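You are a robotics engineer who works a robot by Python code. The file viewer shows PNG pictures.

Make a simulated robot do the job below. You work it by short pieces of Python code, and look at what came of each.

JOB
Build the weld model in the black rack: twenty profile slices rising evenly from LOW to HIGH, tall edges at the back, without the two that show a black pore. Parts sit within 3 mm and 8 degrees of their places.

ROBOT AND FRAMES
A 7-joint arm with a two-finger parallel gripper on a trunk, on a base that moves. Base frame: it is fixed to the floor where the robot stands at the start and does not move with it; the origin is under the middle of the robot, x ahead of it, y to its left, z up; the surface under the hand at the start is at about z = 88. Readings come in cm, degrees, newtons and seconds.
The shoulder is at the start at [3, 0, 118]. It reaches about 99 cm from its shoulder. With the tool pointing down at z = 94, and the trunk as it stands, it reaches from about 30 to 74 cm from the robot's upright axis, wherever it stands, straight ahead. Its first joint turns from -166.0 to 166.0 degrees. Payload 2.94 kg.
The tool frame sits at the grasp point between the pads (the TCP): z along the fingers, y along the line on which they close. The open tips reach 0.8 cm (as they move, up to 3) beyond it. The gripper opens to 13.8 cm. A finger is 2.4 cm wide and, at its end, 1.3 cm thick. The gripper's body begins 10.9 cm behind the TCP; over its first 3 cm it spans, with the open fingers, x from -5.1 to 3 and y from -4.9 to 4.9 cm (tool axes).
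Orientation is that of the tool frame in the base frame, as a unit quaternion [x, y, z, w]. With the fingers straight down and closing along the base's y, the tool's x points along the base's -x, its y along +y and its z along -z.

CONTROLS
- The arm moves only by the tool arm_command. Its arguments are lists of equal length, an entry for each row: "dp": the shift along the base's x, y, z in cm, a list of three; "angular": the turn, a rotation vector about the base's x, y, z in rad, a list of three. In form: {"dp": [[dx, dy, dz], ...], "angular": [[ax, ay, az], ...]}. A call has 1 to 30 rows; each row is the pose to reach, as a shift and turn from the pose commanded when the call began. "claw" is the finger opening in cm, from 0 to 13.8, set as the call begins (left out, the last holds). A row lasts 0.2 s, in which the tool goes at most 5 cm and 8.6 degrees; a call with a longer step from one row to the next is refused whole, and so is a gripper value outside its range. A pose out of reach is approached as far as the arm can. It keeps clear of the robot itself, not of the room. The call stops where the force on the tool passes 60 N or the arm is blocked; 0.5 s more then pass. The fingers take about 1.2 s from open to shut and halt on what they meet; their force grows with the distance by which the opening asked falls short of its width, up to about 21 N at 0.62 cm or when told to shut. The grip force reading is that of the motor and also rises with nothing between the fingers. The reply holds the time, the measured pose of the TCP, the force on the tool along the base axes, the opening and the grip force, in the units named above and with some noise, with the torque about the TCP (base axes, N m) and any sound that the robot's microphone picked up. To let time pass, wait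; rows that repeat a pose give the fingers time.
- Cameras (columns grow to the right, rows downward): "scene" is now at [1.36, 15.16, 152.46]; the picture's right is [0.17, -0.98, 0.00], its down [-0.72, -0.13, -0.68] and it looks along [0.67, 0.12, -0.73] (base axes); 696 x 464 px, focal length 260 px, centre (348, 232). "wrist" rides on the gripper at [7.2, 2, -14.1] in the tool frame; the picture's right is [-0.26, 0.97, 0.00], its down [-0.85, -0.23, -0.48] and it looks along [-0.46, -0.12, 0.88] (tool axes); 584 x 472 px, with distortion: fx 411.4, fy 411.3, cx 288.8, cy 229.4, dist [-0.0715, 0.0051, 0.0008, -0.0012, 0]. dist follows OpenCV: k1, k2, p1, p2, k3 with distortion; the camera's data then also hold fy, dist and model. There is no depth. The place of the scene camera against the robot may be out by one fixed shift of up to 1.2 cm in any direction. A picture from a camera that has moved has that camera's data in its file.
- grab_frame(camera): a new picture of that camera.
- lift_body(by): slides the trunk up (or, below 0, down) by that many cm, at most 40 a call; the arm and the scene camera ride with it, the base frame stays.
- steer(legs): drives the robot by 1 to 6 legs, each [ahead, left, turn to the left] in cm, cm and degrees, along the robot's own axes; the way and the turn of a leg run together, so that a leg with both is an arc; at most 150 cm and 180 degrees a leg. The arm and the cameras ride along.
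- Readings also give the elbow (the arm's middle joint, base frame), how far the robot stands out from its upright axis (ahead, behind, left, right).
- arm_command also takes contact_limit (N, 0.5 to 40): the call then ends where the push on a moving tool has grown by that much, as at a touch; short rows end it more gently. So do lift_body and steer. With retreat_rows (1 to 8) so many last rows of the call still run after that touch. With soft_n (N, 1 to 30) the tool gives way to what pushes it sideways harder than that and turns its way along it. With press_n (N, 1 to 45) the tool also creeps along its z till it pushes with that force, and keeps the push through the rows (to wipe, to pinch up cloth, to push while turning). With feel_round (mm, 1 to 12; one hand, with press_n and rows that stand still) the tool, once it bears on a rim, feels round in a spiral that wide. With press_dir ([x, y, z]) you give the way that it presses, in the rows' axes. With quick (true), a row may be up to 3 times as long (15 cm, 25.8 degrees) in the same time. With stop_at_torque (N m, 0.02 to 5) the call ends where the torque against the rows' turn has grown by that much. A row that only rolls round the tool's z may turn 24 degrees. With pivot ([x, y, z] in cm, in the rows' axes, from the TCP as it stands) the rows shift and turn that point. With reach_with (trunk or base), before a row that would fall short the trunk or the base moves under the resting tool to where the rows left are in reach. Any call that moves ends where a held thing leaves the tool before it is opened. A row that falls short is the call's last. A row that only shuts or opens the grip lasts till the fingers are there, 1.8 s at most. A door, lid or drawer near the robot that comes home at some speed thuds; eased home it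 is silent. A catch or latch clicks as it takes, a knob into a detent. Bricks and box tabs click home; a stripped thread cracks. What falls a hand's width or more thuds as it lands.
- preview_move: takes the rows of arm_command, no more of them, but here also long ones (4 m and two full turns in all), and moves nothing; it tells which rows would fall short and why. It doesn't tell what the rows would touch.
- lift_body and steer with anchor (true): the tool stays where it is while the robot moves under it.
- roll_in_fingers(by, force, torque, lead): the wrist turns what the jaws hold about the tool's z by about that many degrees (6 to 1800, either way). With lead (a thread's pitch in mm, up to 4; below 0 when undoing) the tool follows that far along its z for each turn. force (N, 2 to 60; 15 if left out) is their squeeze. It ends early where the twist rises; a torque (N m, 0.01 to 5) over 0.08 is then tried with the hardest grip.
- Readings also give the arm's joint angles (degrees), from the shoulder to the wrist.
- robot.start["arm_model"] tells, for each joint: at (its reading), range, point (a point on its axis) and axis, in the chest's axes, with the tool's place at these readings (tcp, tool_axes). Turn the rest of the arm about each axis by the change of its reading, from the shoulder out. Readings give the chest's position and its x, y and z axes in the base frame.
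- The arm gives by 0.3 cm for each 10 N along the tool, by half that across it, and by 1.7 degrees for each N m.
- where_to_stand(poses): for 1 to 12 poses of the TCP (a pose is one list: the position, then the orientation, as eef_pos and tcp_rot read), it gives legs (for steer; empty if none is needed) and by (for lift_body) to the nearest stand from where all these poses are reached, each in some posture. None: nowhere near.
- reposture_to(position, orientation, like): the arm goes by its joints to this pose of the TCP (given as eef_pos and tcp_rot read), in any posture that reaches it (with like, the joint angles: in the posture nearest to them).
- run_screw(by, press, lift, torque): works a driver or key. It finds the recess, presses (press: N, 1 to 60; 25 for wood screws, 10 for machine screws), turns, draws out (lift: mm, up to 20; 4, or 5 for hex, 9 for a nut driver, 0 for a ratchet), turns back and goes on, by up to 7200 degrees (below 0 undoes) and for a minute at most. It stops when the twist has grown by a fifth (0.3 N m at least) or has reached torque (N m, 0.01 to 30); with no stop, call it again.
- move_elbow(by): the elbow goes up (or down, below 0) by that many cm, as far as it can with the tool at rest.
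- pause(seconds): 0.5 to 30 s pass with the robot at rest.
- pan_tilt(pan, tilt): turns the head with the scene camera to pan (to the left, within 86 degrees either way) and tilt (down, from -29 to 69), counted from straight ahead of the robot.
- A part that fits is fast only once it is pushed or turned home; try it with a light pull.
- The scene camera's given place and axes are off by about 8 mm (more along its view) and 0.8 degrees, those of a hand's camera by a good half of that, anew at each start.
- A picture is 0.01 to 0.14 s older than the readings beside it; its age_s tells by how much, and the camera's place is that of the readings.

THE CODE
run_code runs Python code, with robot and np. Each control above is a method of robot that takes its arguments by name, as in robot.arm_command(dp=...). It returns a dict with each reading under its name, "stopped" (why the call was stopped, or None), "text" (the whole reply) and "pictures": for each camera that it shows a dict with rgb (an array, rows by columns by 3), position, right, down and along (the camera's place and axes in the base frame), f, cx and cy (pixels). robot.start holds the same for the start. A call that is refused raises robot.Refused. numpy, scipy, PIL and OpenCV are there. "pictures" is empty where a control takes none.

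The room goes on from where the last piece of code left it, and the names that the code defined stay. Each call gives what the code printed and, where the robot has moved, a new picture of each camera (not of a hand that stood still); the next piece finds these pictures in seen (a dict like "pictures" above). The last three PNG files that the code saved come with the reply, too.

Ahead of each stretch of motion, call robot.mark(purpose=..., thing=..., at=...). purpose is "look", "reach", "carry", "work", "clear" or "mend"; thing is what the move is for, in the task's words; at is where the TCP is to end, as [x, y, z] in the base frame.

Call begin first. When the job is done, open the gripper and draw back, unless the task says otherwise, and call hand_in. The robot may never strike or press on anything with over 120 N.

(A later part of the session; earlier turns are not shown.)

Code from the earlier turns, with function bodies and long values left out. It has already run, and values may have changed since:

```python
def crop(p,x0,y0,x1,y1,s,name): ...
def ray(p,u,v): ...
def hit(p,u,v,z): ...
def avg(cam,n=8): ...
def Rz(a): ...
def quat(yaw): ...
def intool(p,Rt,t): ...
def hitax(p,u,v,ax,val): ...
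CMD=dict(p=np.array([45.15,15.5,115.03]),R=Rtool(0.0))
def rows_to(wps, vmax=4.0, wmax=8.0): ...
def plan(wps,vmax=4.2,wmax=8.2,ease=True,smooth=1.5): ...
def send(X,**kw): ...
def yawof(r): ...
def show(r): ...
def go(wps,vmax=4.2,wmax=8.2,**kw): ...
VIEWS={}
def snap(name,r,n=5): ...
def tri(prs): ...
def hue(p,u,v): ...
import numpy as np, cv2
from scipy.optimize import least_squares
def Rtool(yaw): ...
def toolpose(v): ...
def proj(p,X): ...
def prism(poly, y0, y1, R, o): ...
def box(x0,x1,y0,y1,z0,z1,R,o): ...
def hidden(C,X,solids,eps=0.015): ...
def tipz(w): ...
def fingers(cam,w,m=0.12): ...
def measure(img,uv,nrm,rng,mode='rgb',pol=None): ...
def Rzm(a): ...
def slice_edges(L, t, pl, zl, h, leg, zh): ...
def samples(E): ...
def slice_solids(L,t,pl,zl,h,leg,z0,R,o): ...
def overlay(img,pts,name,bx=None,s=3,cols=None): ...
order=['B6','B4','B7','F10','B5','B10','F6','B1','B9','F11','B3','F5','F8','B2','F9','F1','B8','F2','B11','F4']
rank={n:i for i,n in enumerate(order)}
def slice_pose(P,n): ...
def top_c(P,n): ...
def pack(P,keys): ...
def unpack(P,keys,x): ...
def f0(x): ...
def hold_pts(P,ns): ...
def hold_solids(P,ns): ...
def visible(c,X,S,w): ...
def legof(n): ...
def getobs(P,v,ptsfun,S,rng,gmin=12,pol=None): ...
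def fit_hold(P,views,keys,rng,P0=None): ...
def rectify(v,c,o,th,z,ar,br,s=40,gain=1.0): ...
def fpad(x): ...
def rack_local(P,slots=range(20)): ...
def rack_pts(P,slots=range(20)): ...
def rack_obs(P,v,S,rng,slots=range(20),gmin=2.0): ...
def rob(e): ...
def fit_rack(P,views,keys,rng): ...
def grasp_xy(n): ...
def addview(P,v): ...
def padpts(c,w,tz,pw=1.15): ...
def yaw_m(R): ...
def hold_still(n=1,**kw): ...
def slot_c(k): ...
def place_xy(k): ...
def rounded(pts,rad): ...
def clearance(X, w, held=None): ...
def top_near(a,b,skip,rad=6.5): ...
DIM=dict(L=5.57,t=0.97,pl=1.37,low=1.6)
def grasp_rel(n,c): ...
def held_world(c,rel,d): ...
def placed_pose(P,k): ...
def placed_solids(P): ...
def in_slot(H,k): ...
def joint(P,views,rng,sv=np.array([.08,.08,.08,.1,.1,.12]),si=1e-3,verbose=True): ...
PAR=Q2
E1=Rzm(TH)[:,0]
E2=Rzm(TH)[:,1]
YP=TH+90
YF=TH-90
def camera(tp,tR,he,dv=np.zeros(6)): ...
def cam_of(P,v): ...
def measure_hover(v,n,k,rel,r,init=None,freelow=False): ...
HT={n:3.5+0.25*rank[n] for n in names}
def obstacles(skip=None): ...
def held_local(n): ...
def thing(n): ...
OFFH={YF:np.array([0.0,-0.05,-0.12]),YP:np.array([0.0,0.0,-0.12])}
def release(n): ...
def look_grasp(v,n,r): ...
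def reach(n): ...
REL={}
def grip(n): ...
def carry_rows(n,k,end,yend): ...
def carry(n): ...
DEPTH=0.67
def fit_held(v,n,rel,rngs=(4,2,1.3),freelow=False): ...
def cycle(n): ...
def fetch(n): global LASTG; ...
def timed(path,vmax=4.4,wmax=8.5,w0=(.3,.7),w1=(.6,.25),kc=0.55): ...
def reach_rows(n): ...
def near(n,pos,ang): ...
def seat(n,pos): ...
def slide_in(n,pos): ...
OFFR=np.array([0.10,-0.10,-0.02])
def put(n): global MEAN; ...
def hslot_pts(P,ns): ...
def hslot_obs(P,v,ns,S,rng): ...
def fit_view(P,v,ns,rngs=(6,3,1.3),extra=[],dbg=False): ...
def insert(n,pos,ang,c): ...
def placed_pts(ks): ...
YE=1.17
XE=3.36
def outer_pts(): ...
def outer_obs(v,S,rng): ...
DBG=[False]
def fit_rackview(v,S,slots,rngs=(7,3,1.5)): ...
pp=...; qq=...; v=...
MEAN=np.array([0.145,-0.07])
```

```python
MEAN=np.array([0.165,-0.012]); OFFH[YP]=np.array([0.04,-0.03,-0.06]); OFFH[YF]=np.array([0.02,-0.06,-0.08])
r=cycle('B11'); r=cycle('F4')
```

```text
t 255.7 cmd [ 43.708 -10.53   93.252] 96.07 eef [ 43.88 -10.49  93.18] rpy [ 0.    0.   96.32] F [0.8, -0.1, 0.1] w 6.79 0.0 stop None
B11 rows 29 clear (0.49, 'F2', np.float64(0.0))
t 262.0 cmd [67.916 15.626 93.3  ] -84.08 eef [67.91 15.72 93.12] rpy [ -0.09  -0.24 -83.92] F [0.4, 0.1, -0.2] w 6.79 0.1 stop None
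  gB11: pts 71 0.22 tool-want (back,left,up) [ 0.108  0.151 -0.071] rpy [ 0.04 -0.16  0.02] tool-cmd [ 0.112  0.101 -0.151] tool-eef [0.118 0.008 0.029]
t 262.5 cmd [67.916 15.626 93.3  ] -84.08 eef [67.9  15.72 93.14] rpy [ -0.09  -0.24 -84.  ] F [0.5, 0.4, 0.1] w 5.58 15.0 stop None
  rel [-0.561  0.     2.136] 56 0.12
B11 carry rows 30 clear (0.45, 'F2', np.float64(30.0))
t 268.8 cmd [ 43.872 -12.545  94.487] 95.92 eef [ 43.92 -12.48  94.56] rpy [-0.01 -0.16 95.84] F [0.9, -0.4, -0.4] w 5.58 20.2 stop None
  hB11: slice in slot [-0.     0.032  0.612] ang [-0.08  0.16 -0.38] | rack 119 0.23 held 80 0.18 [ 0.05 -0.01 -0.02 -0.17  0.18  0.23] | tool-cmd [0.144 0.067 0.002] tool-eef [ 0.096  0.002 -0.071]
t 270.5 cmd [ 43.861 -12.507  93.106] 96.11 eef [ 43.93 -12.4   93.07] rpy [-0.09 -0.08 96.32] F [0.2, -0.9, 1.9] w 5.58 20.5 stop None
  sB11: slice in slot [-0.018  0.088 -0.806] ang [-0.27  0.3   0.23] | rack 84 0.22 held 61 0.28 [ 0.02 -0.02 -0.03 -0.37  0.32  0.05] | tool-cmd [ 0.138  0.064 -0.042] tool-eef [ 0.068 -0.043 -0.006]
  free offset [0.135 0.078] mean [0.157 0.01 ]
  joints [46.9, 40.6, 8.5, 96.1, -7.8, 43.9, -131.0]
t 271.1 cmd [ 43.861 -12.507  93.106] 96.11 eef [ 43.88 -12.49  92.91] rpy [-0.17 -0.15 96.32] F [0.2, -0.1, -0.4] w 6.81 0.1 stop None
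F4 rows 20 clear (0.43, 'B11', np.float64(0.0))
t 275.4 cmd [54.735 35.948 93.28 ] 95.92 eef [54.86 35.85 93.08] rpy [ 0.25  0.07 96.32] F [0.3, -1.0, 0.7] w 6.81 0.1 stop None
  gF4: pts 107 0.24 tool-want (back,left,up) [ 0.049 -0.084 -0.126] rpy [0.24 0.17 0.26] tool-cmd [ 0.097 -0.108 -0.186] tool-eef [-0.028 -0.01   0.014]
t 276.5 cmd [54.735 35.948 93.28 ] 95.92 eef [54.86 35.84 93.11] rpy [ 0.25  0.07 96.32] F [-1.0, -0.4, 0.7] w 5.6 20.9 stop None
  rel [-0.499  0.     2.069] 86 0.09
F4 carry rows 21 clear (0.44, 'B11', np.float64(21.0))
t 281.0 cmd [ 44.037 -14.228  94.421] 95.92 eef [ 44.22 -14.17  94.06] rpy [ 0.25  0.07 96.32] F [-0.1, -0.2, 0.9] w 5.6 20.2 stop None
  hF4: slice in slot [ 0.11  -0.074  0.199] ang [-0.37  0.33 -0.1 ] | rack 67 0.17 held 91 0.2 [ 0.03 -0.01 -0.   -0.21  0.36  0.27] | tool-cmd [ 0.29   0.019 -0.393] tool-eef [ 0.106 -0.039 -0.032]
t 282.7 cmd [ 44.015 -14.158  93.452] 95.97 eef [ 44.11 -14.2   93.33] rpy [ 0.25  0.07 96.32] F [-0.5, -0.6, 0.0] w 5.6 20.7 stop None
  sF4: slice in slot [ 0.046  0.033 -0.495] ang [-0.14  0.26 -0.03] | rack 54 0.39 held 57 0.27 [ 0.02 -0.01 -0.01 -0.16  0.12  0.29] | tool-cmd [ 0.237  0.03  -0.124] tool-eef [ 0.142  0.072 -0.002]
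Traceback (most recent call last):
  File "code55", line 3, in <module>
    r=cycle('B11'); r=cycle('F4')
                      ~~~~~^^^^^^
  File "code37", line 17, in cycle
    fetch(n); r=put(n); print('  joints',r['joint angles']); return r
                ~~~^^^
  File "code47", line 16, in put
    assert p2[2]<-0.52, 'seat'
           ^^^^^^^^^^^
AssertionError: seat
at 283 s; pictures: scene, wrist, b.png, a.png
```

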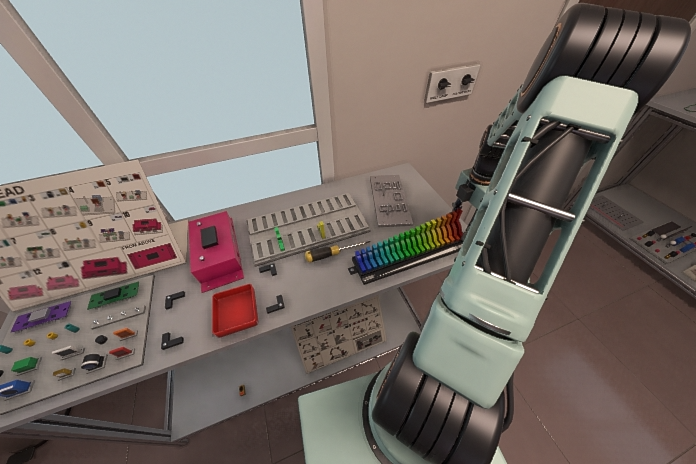

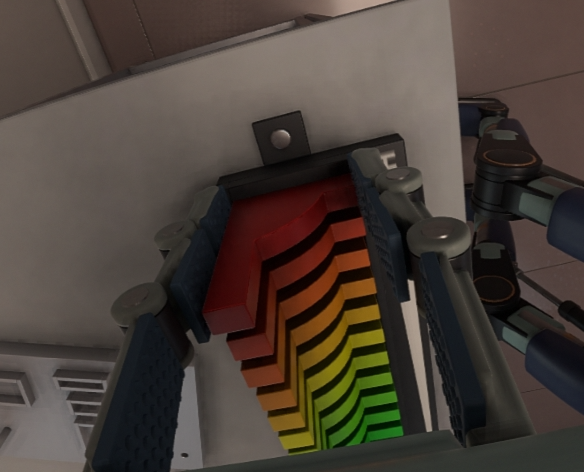

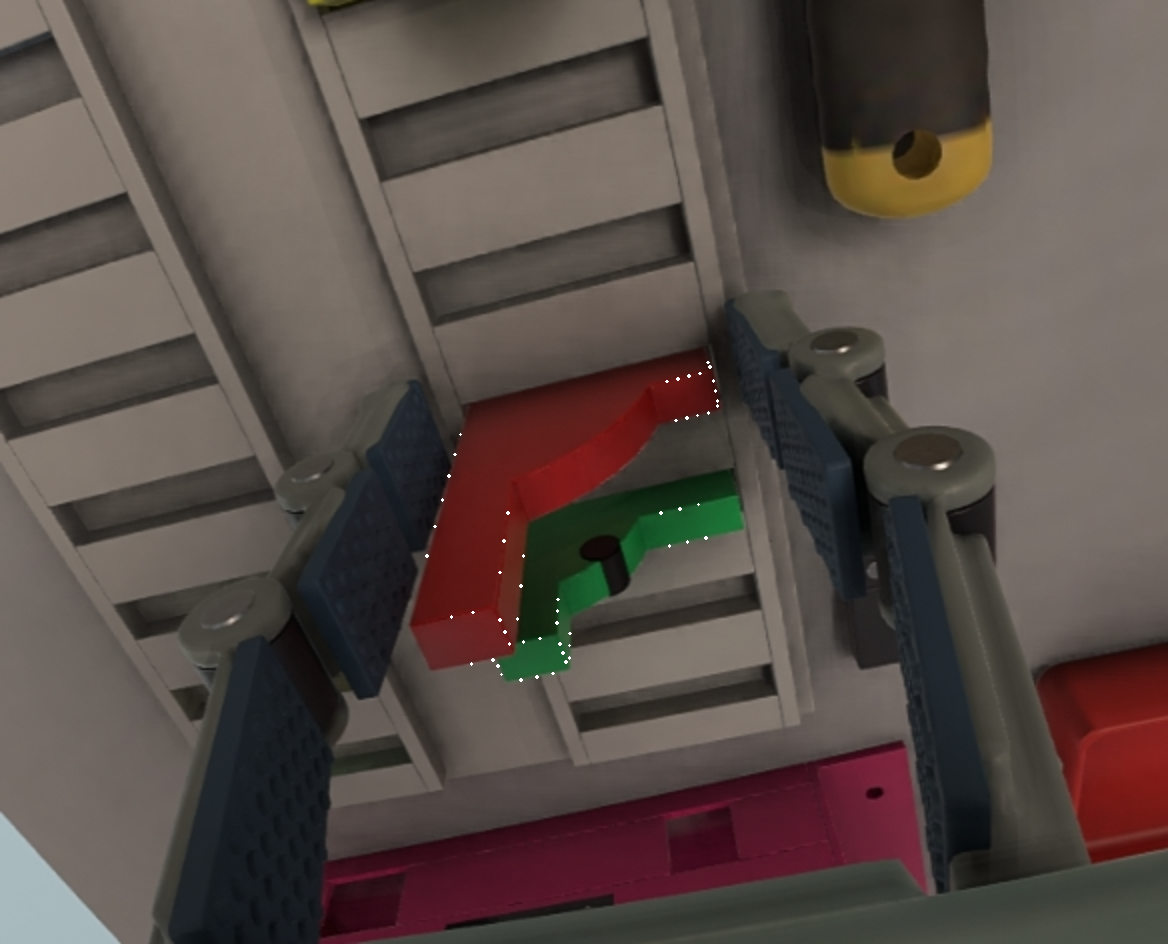

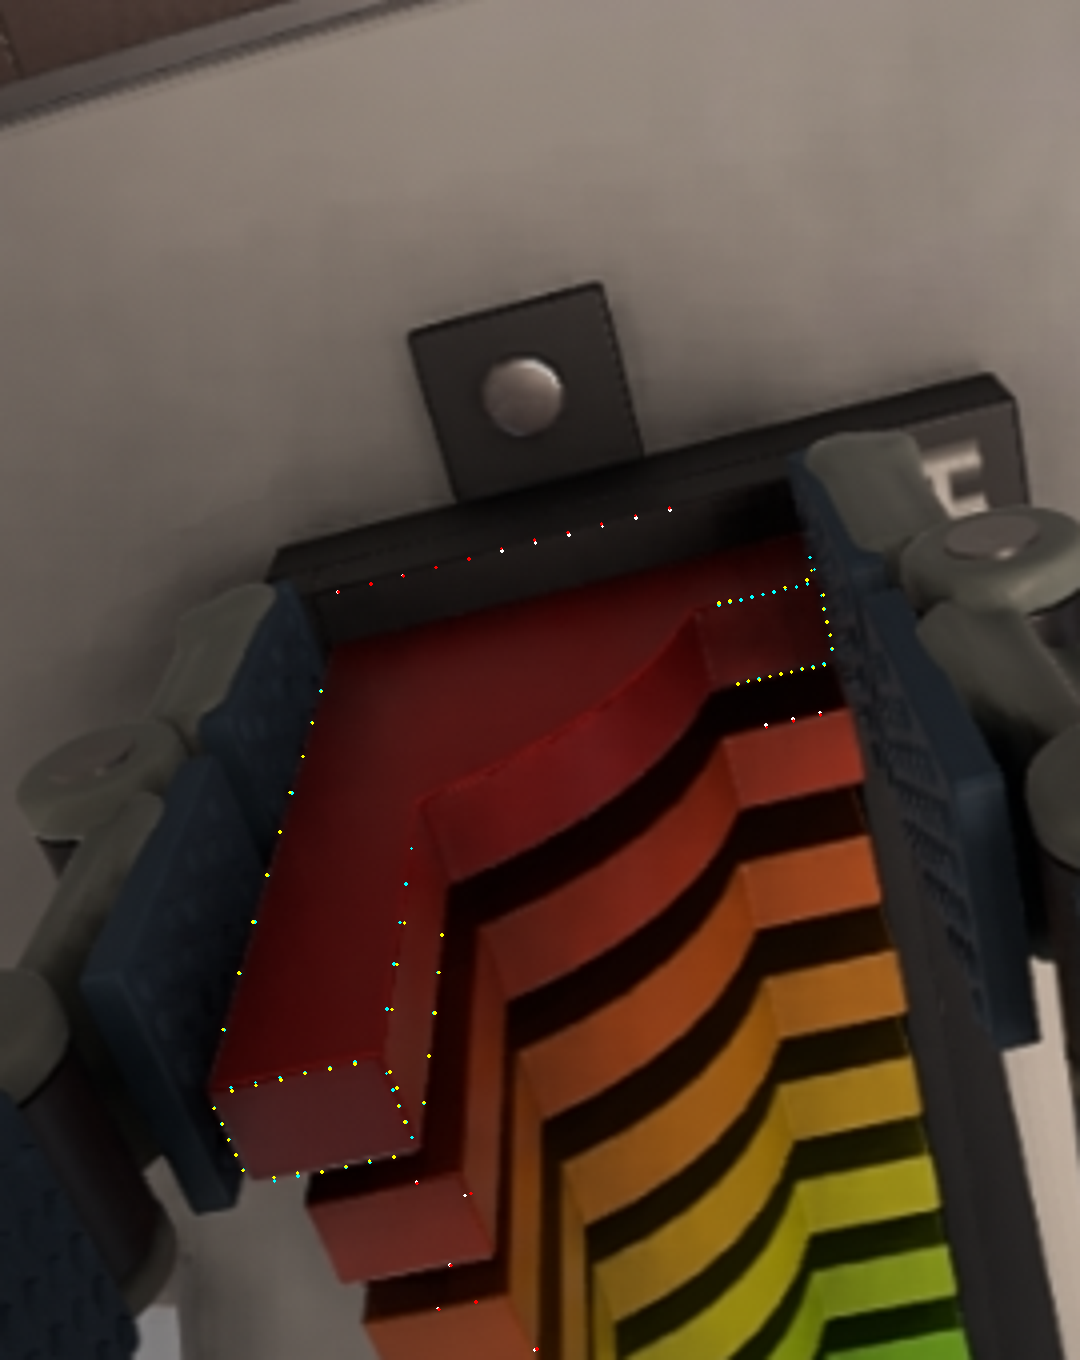

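```python
n='F4'
a=np.r_[CMD['p'],CMD['yaw']]; X=np.array([a+np.r_[-0.02*E1-0.01*E2,0]+[0,0,-d,0] for d in (0.16,0.28)])
r=send(X,contact_limit=4); show(r)
p2,a2,c,H=measure_hover('s2'+n,n,rank[n],REL[n],r)
```

```text
t 283.4 cmd [ 43.996 -14.17   93.172] 95.97 eef [ 44.07 -14.2   93.12] rpy [ 0.25  0.07 96.32] F [-0.3, 0.1, -0.2] w 5.6 20.8 stop None
  s2F4: slice in slot [ 0.063  0.034 -0.752] ang [-0.09  0.22  0.03] | rack 54 0.38 held 58 0.22 [ 0.02 -0.01 -0.   -0.12  0.1   0.18] | tool-cmd [ 0.265  0.042 -0.098] tool-eef [ 0.191  0.071 -0.046]
at 283 s; pictures: scene, wrist, a.png
```

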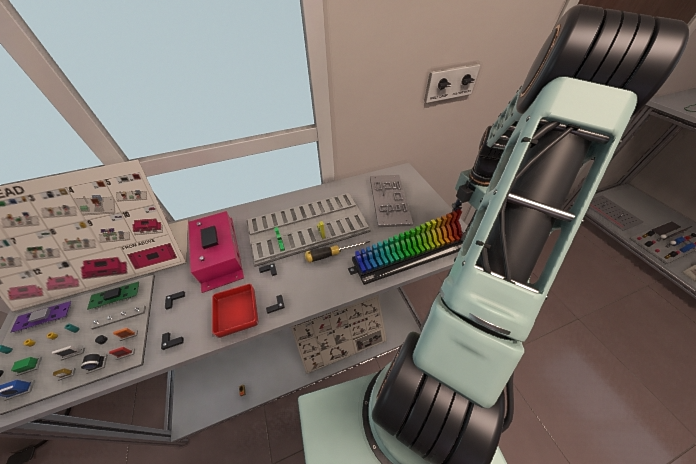

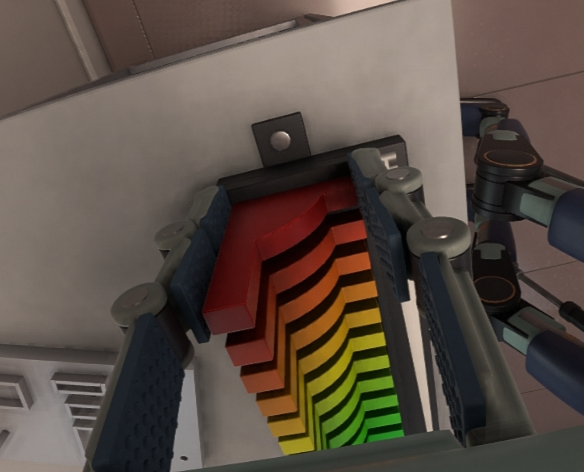

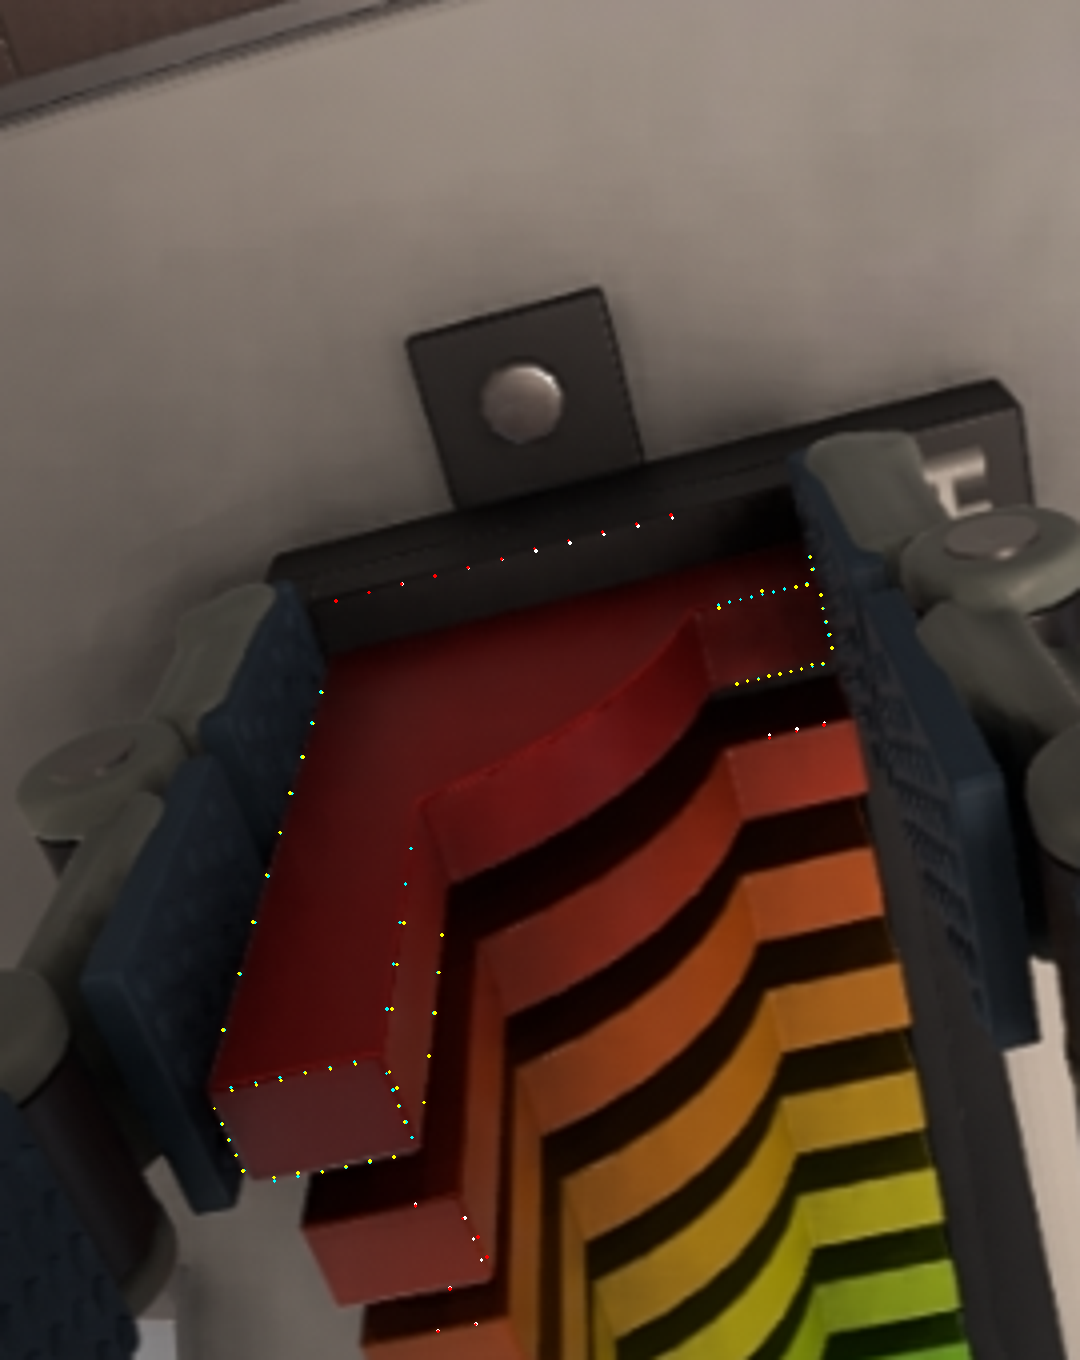

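```python
release('F4')
e=CMD['p']+np.array([0,0,21.0])
robot.mark(purpose="clear",thing="weld model in the black rack",at=[float(x) for x in e])
X=timed(np.array([np.r_[CMD['p'],CMD['yaw']],np.r_[(CMD['p']+e)/2,CMD['yaw']],np.r_[e,CMD['yaw']]]),w0=(.35,.75),w1=(.6,.25))
r=send(X,claw=13.8); show(r)
V=snap('end',r,8); crop(V,120,0,460,440,3.2,'a.png')
SE=avg('scene',8); crop(SE,230,160,500,300,5,'b.png')
```

```text
t 283.9 cmd [ 43.996 -14.17   93.172] 95.97 eef [ 44.07 -14.2   93.12] rpy [ 0.25  0.07 96.32] F [0.0, 0.1, -0.4] w 6.8 0.0 stop None
t 285.7 cmd [ 43.996 -14.17  114.172] 95.97 eef [ 44.25 -14.25 114.03] rpy [-0.15  0.17 96.24] F [0.7, 0.1, 0.4] w 13.78 0.0 stop None
at 286 s; pictures: scene, wrist, a.png, b.png
```

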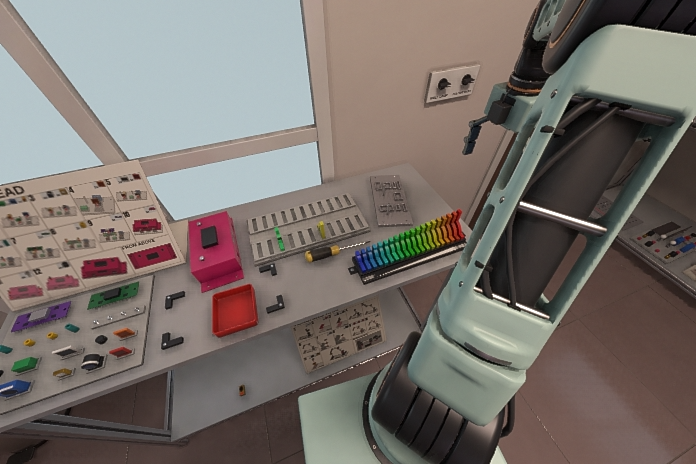

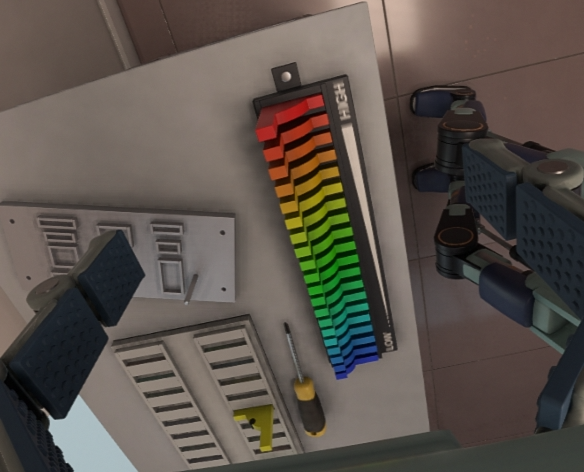

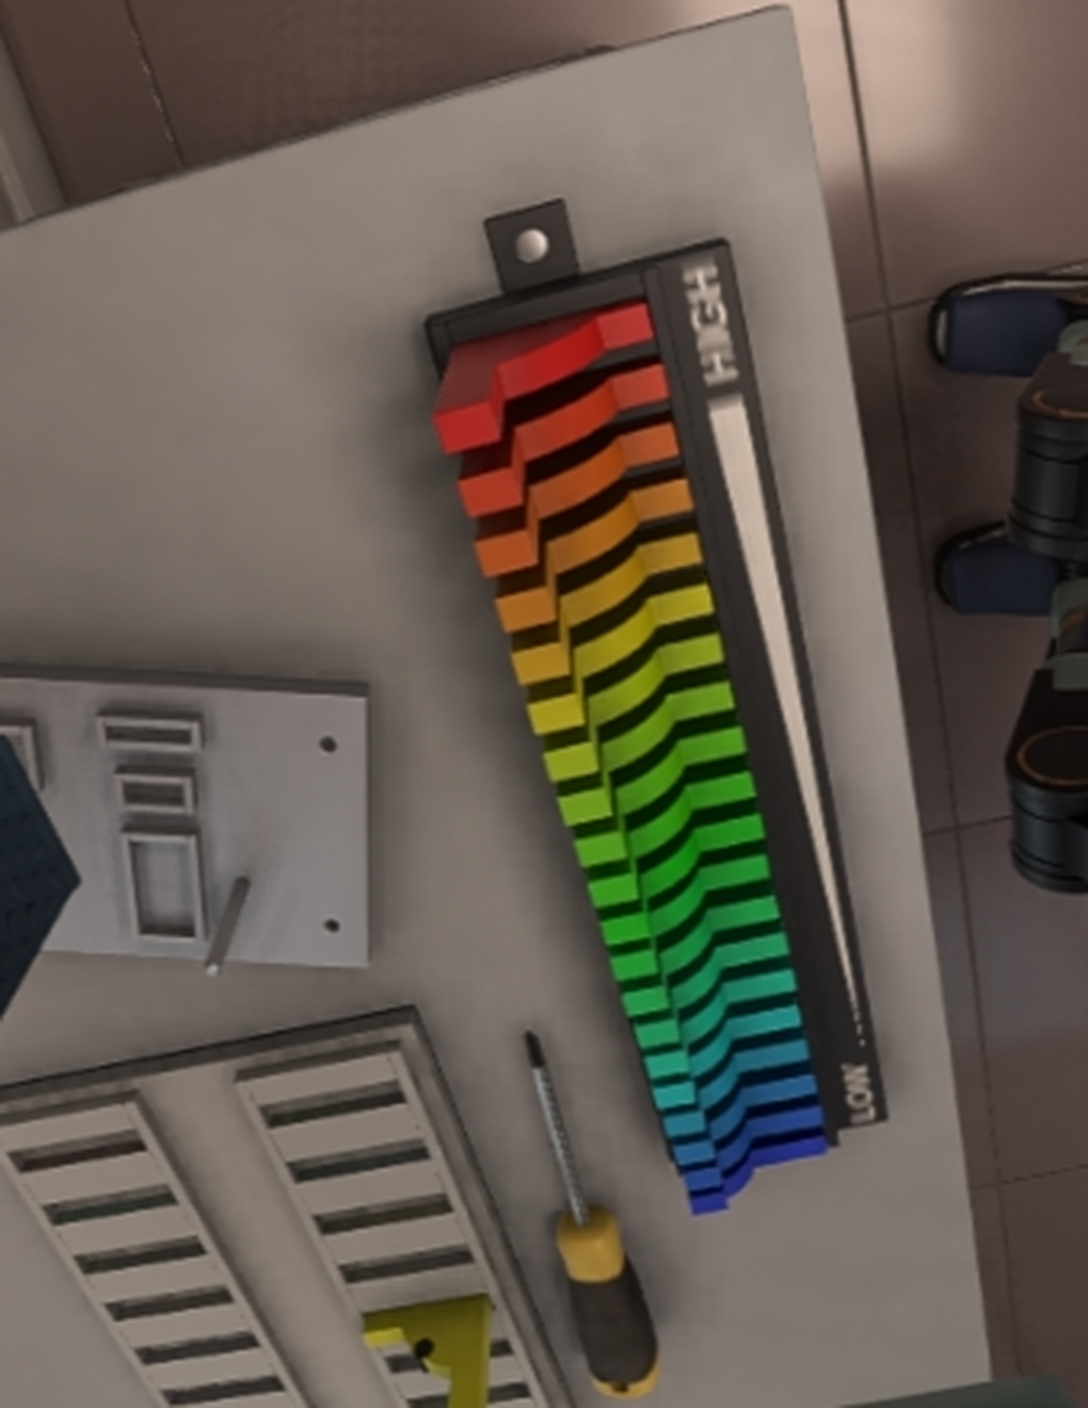

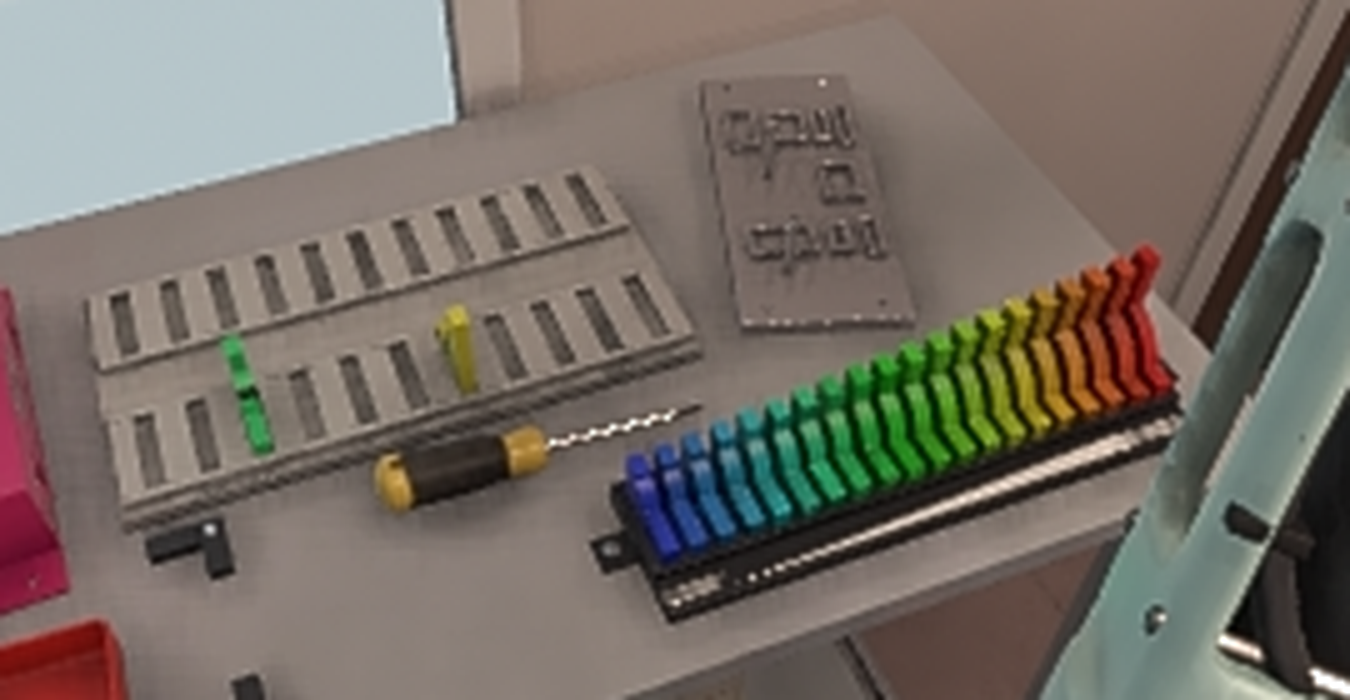

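```python
addview(PAR,'end'); XP,TP,SP=placed_pts(range(20)); per=len(XP)//20
VIEWS['end']['f32']=VIEWS['end']['rgb'].astype(float)
for rng in (4,2.5,1.5):
    idx,uv,nn,w=getobs(PAR,'end',lambda Q:(XP,TP),SP,rng,gmin=8); X3,uv3,n3,w3=outer_obs('end',SP,rng)
    XX=np.vstack([XP[idx],X3]);U=np.vstack([uv,uv3]);N=np.vstack([nn,n3]);W=np.r_[w,w3]
    PAR['vend']=least_squares(lambda x:np.r_[rob(((proj(camera(*VIEWS['end']['tool'],PAR['he'],x),XX)-U)*N).sum(1)*W/(.3*rng)),x/np.array([.15,.15,.15,.12,.12,.3])],PAR['vend']).x
c=cam_of(PAR,'end'); print('view shift',PAR['vend'])
idx,uv,nn,w=getobs(PAR,'end',lambda Q:(XP,TP),SP,2.5,gmin=8); e=((proj(c,XP[idx])-uv)*nn).sum(1)
for k in range(20):
    m=idx//per==k; dist=np.linalg.norm(slot_c(k)-c['position'])
    print(k+1,order[k],m.sum(),'median, 90%% edge error in mm: %.2f %.2f'%tuple(10*np.percentile(np.abs(e[m]),[50,90])*dist/411))
overlay(VIEWS['end']['rgb'],[proj(c,XP[visible(c,XP,SP,13.8)])],'a.png',(235,70,405,390),4.5)
```

```text
view shift [ 0.054 -0.037 -0.052 -0.015 -0.014  0.034]
1 B6 21 median, 90% edge error in mm: 0.37 0.64
2 B4 21 median, 90% edge error in mm: 0.44 0.59
3 B7 21 median, 90% edge error in mm: 0.30 0.76
4 F10 21 median, 90% edge error in mm: 0.26 0.47
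5 B5 21 median, 90% edge error in mm: 0.41 0.76
6 B10 21 median, 90% edge error in mm: 0.36 0.54
7 F6 21 median, 90% edge error in mm: 0.16 0.57
8 B1 21 median, 90% edge error in mm: 0.22 0.51
9 B9 21 median, 90% edge error in mm: 0.38 0.60
10 F11 21 median, 90% edge error in mm: 0.23 0.58
11 B3 21 median, 90% edge error in mm: 0.30 0.48
12 F5 21 median, 90% edge error in mm: 0.21 0.57
13 F8 21 median, 90% edge error in mm: 0.25 0.56
14 B2 21 median, 90% edge error in mm: 0.26 0.56
15 F9 21 median, 90% edge error in mm: 0.20 0.67
16 F1 21 median, 90% edge error in mm: 0.20 0.57
17 B8 20 median, 90% edge error in mm: 0.22 0.36
18 F2 21 median, 90% edge error in mm: 0.27 0.47
19 B11 20 median, 90% edge error in mm: 0.15 0.73
20 F4 20 median, 90% edge error in mm: 0.35 0.49
at 286 s; pictures: a.png
```

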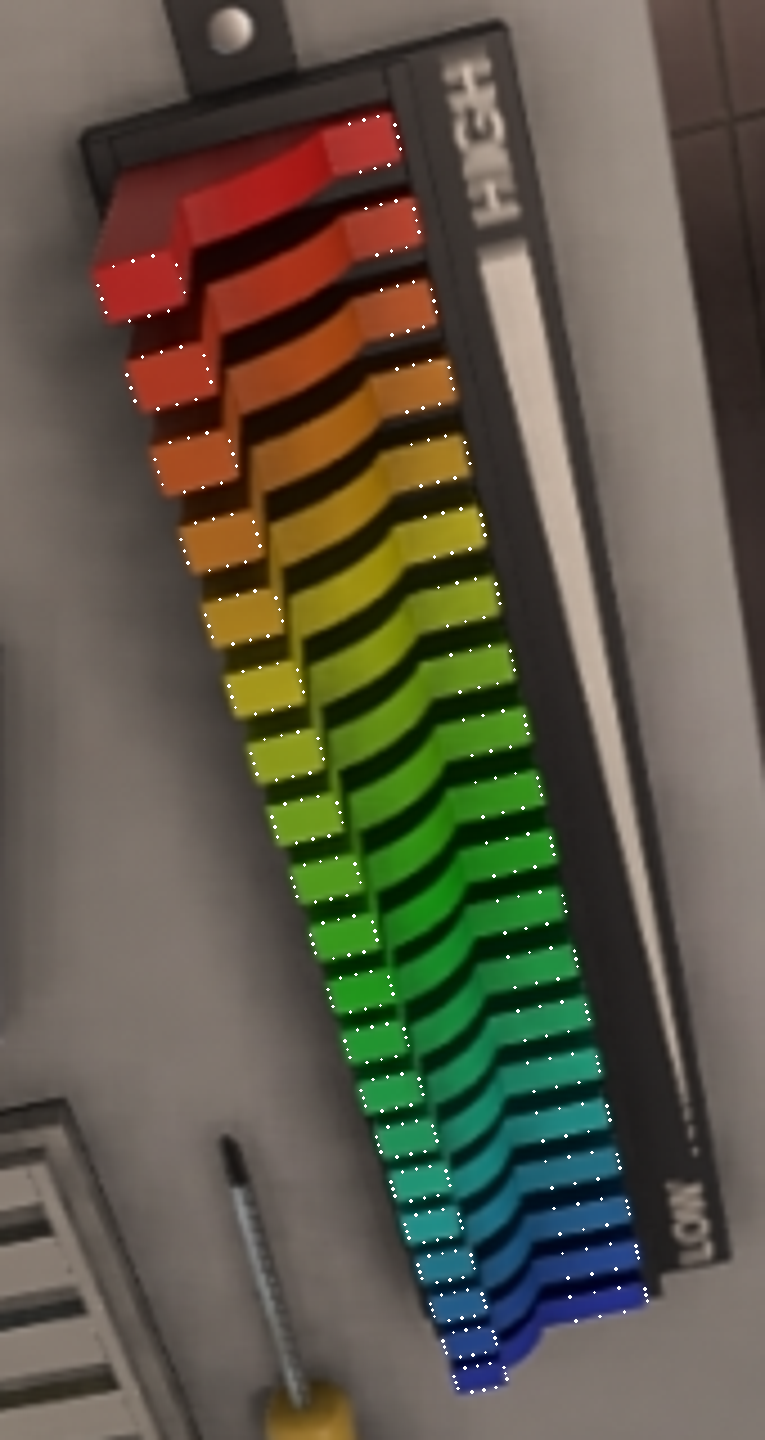

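Request:
hand_in()

```text
Handed in.
```

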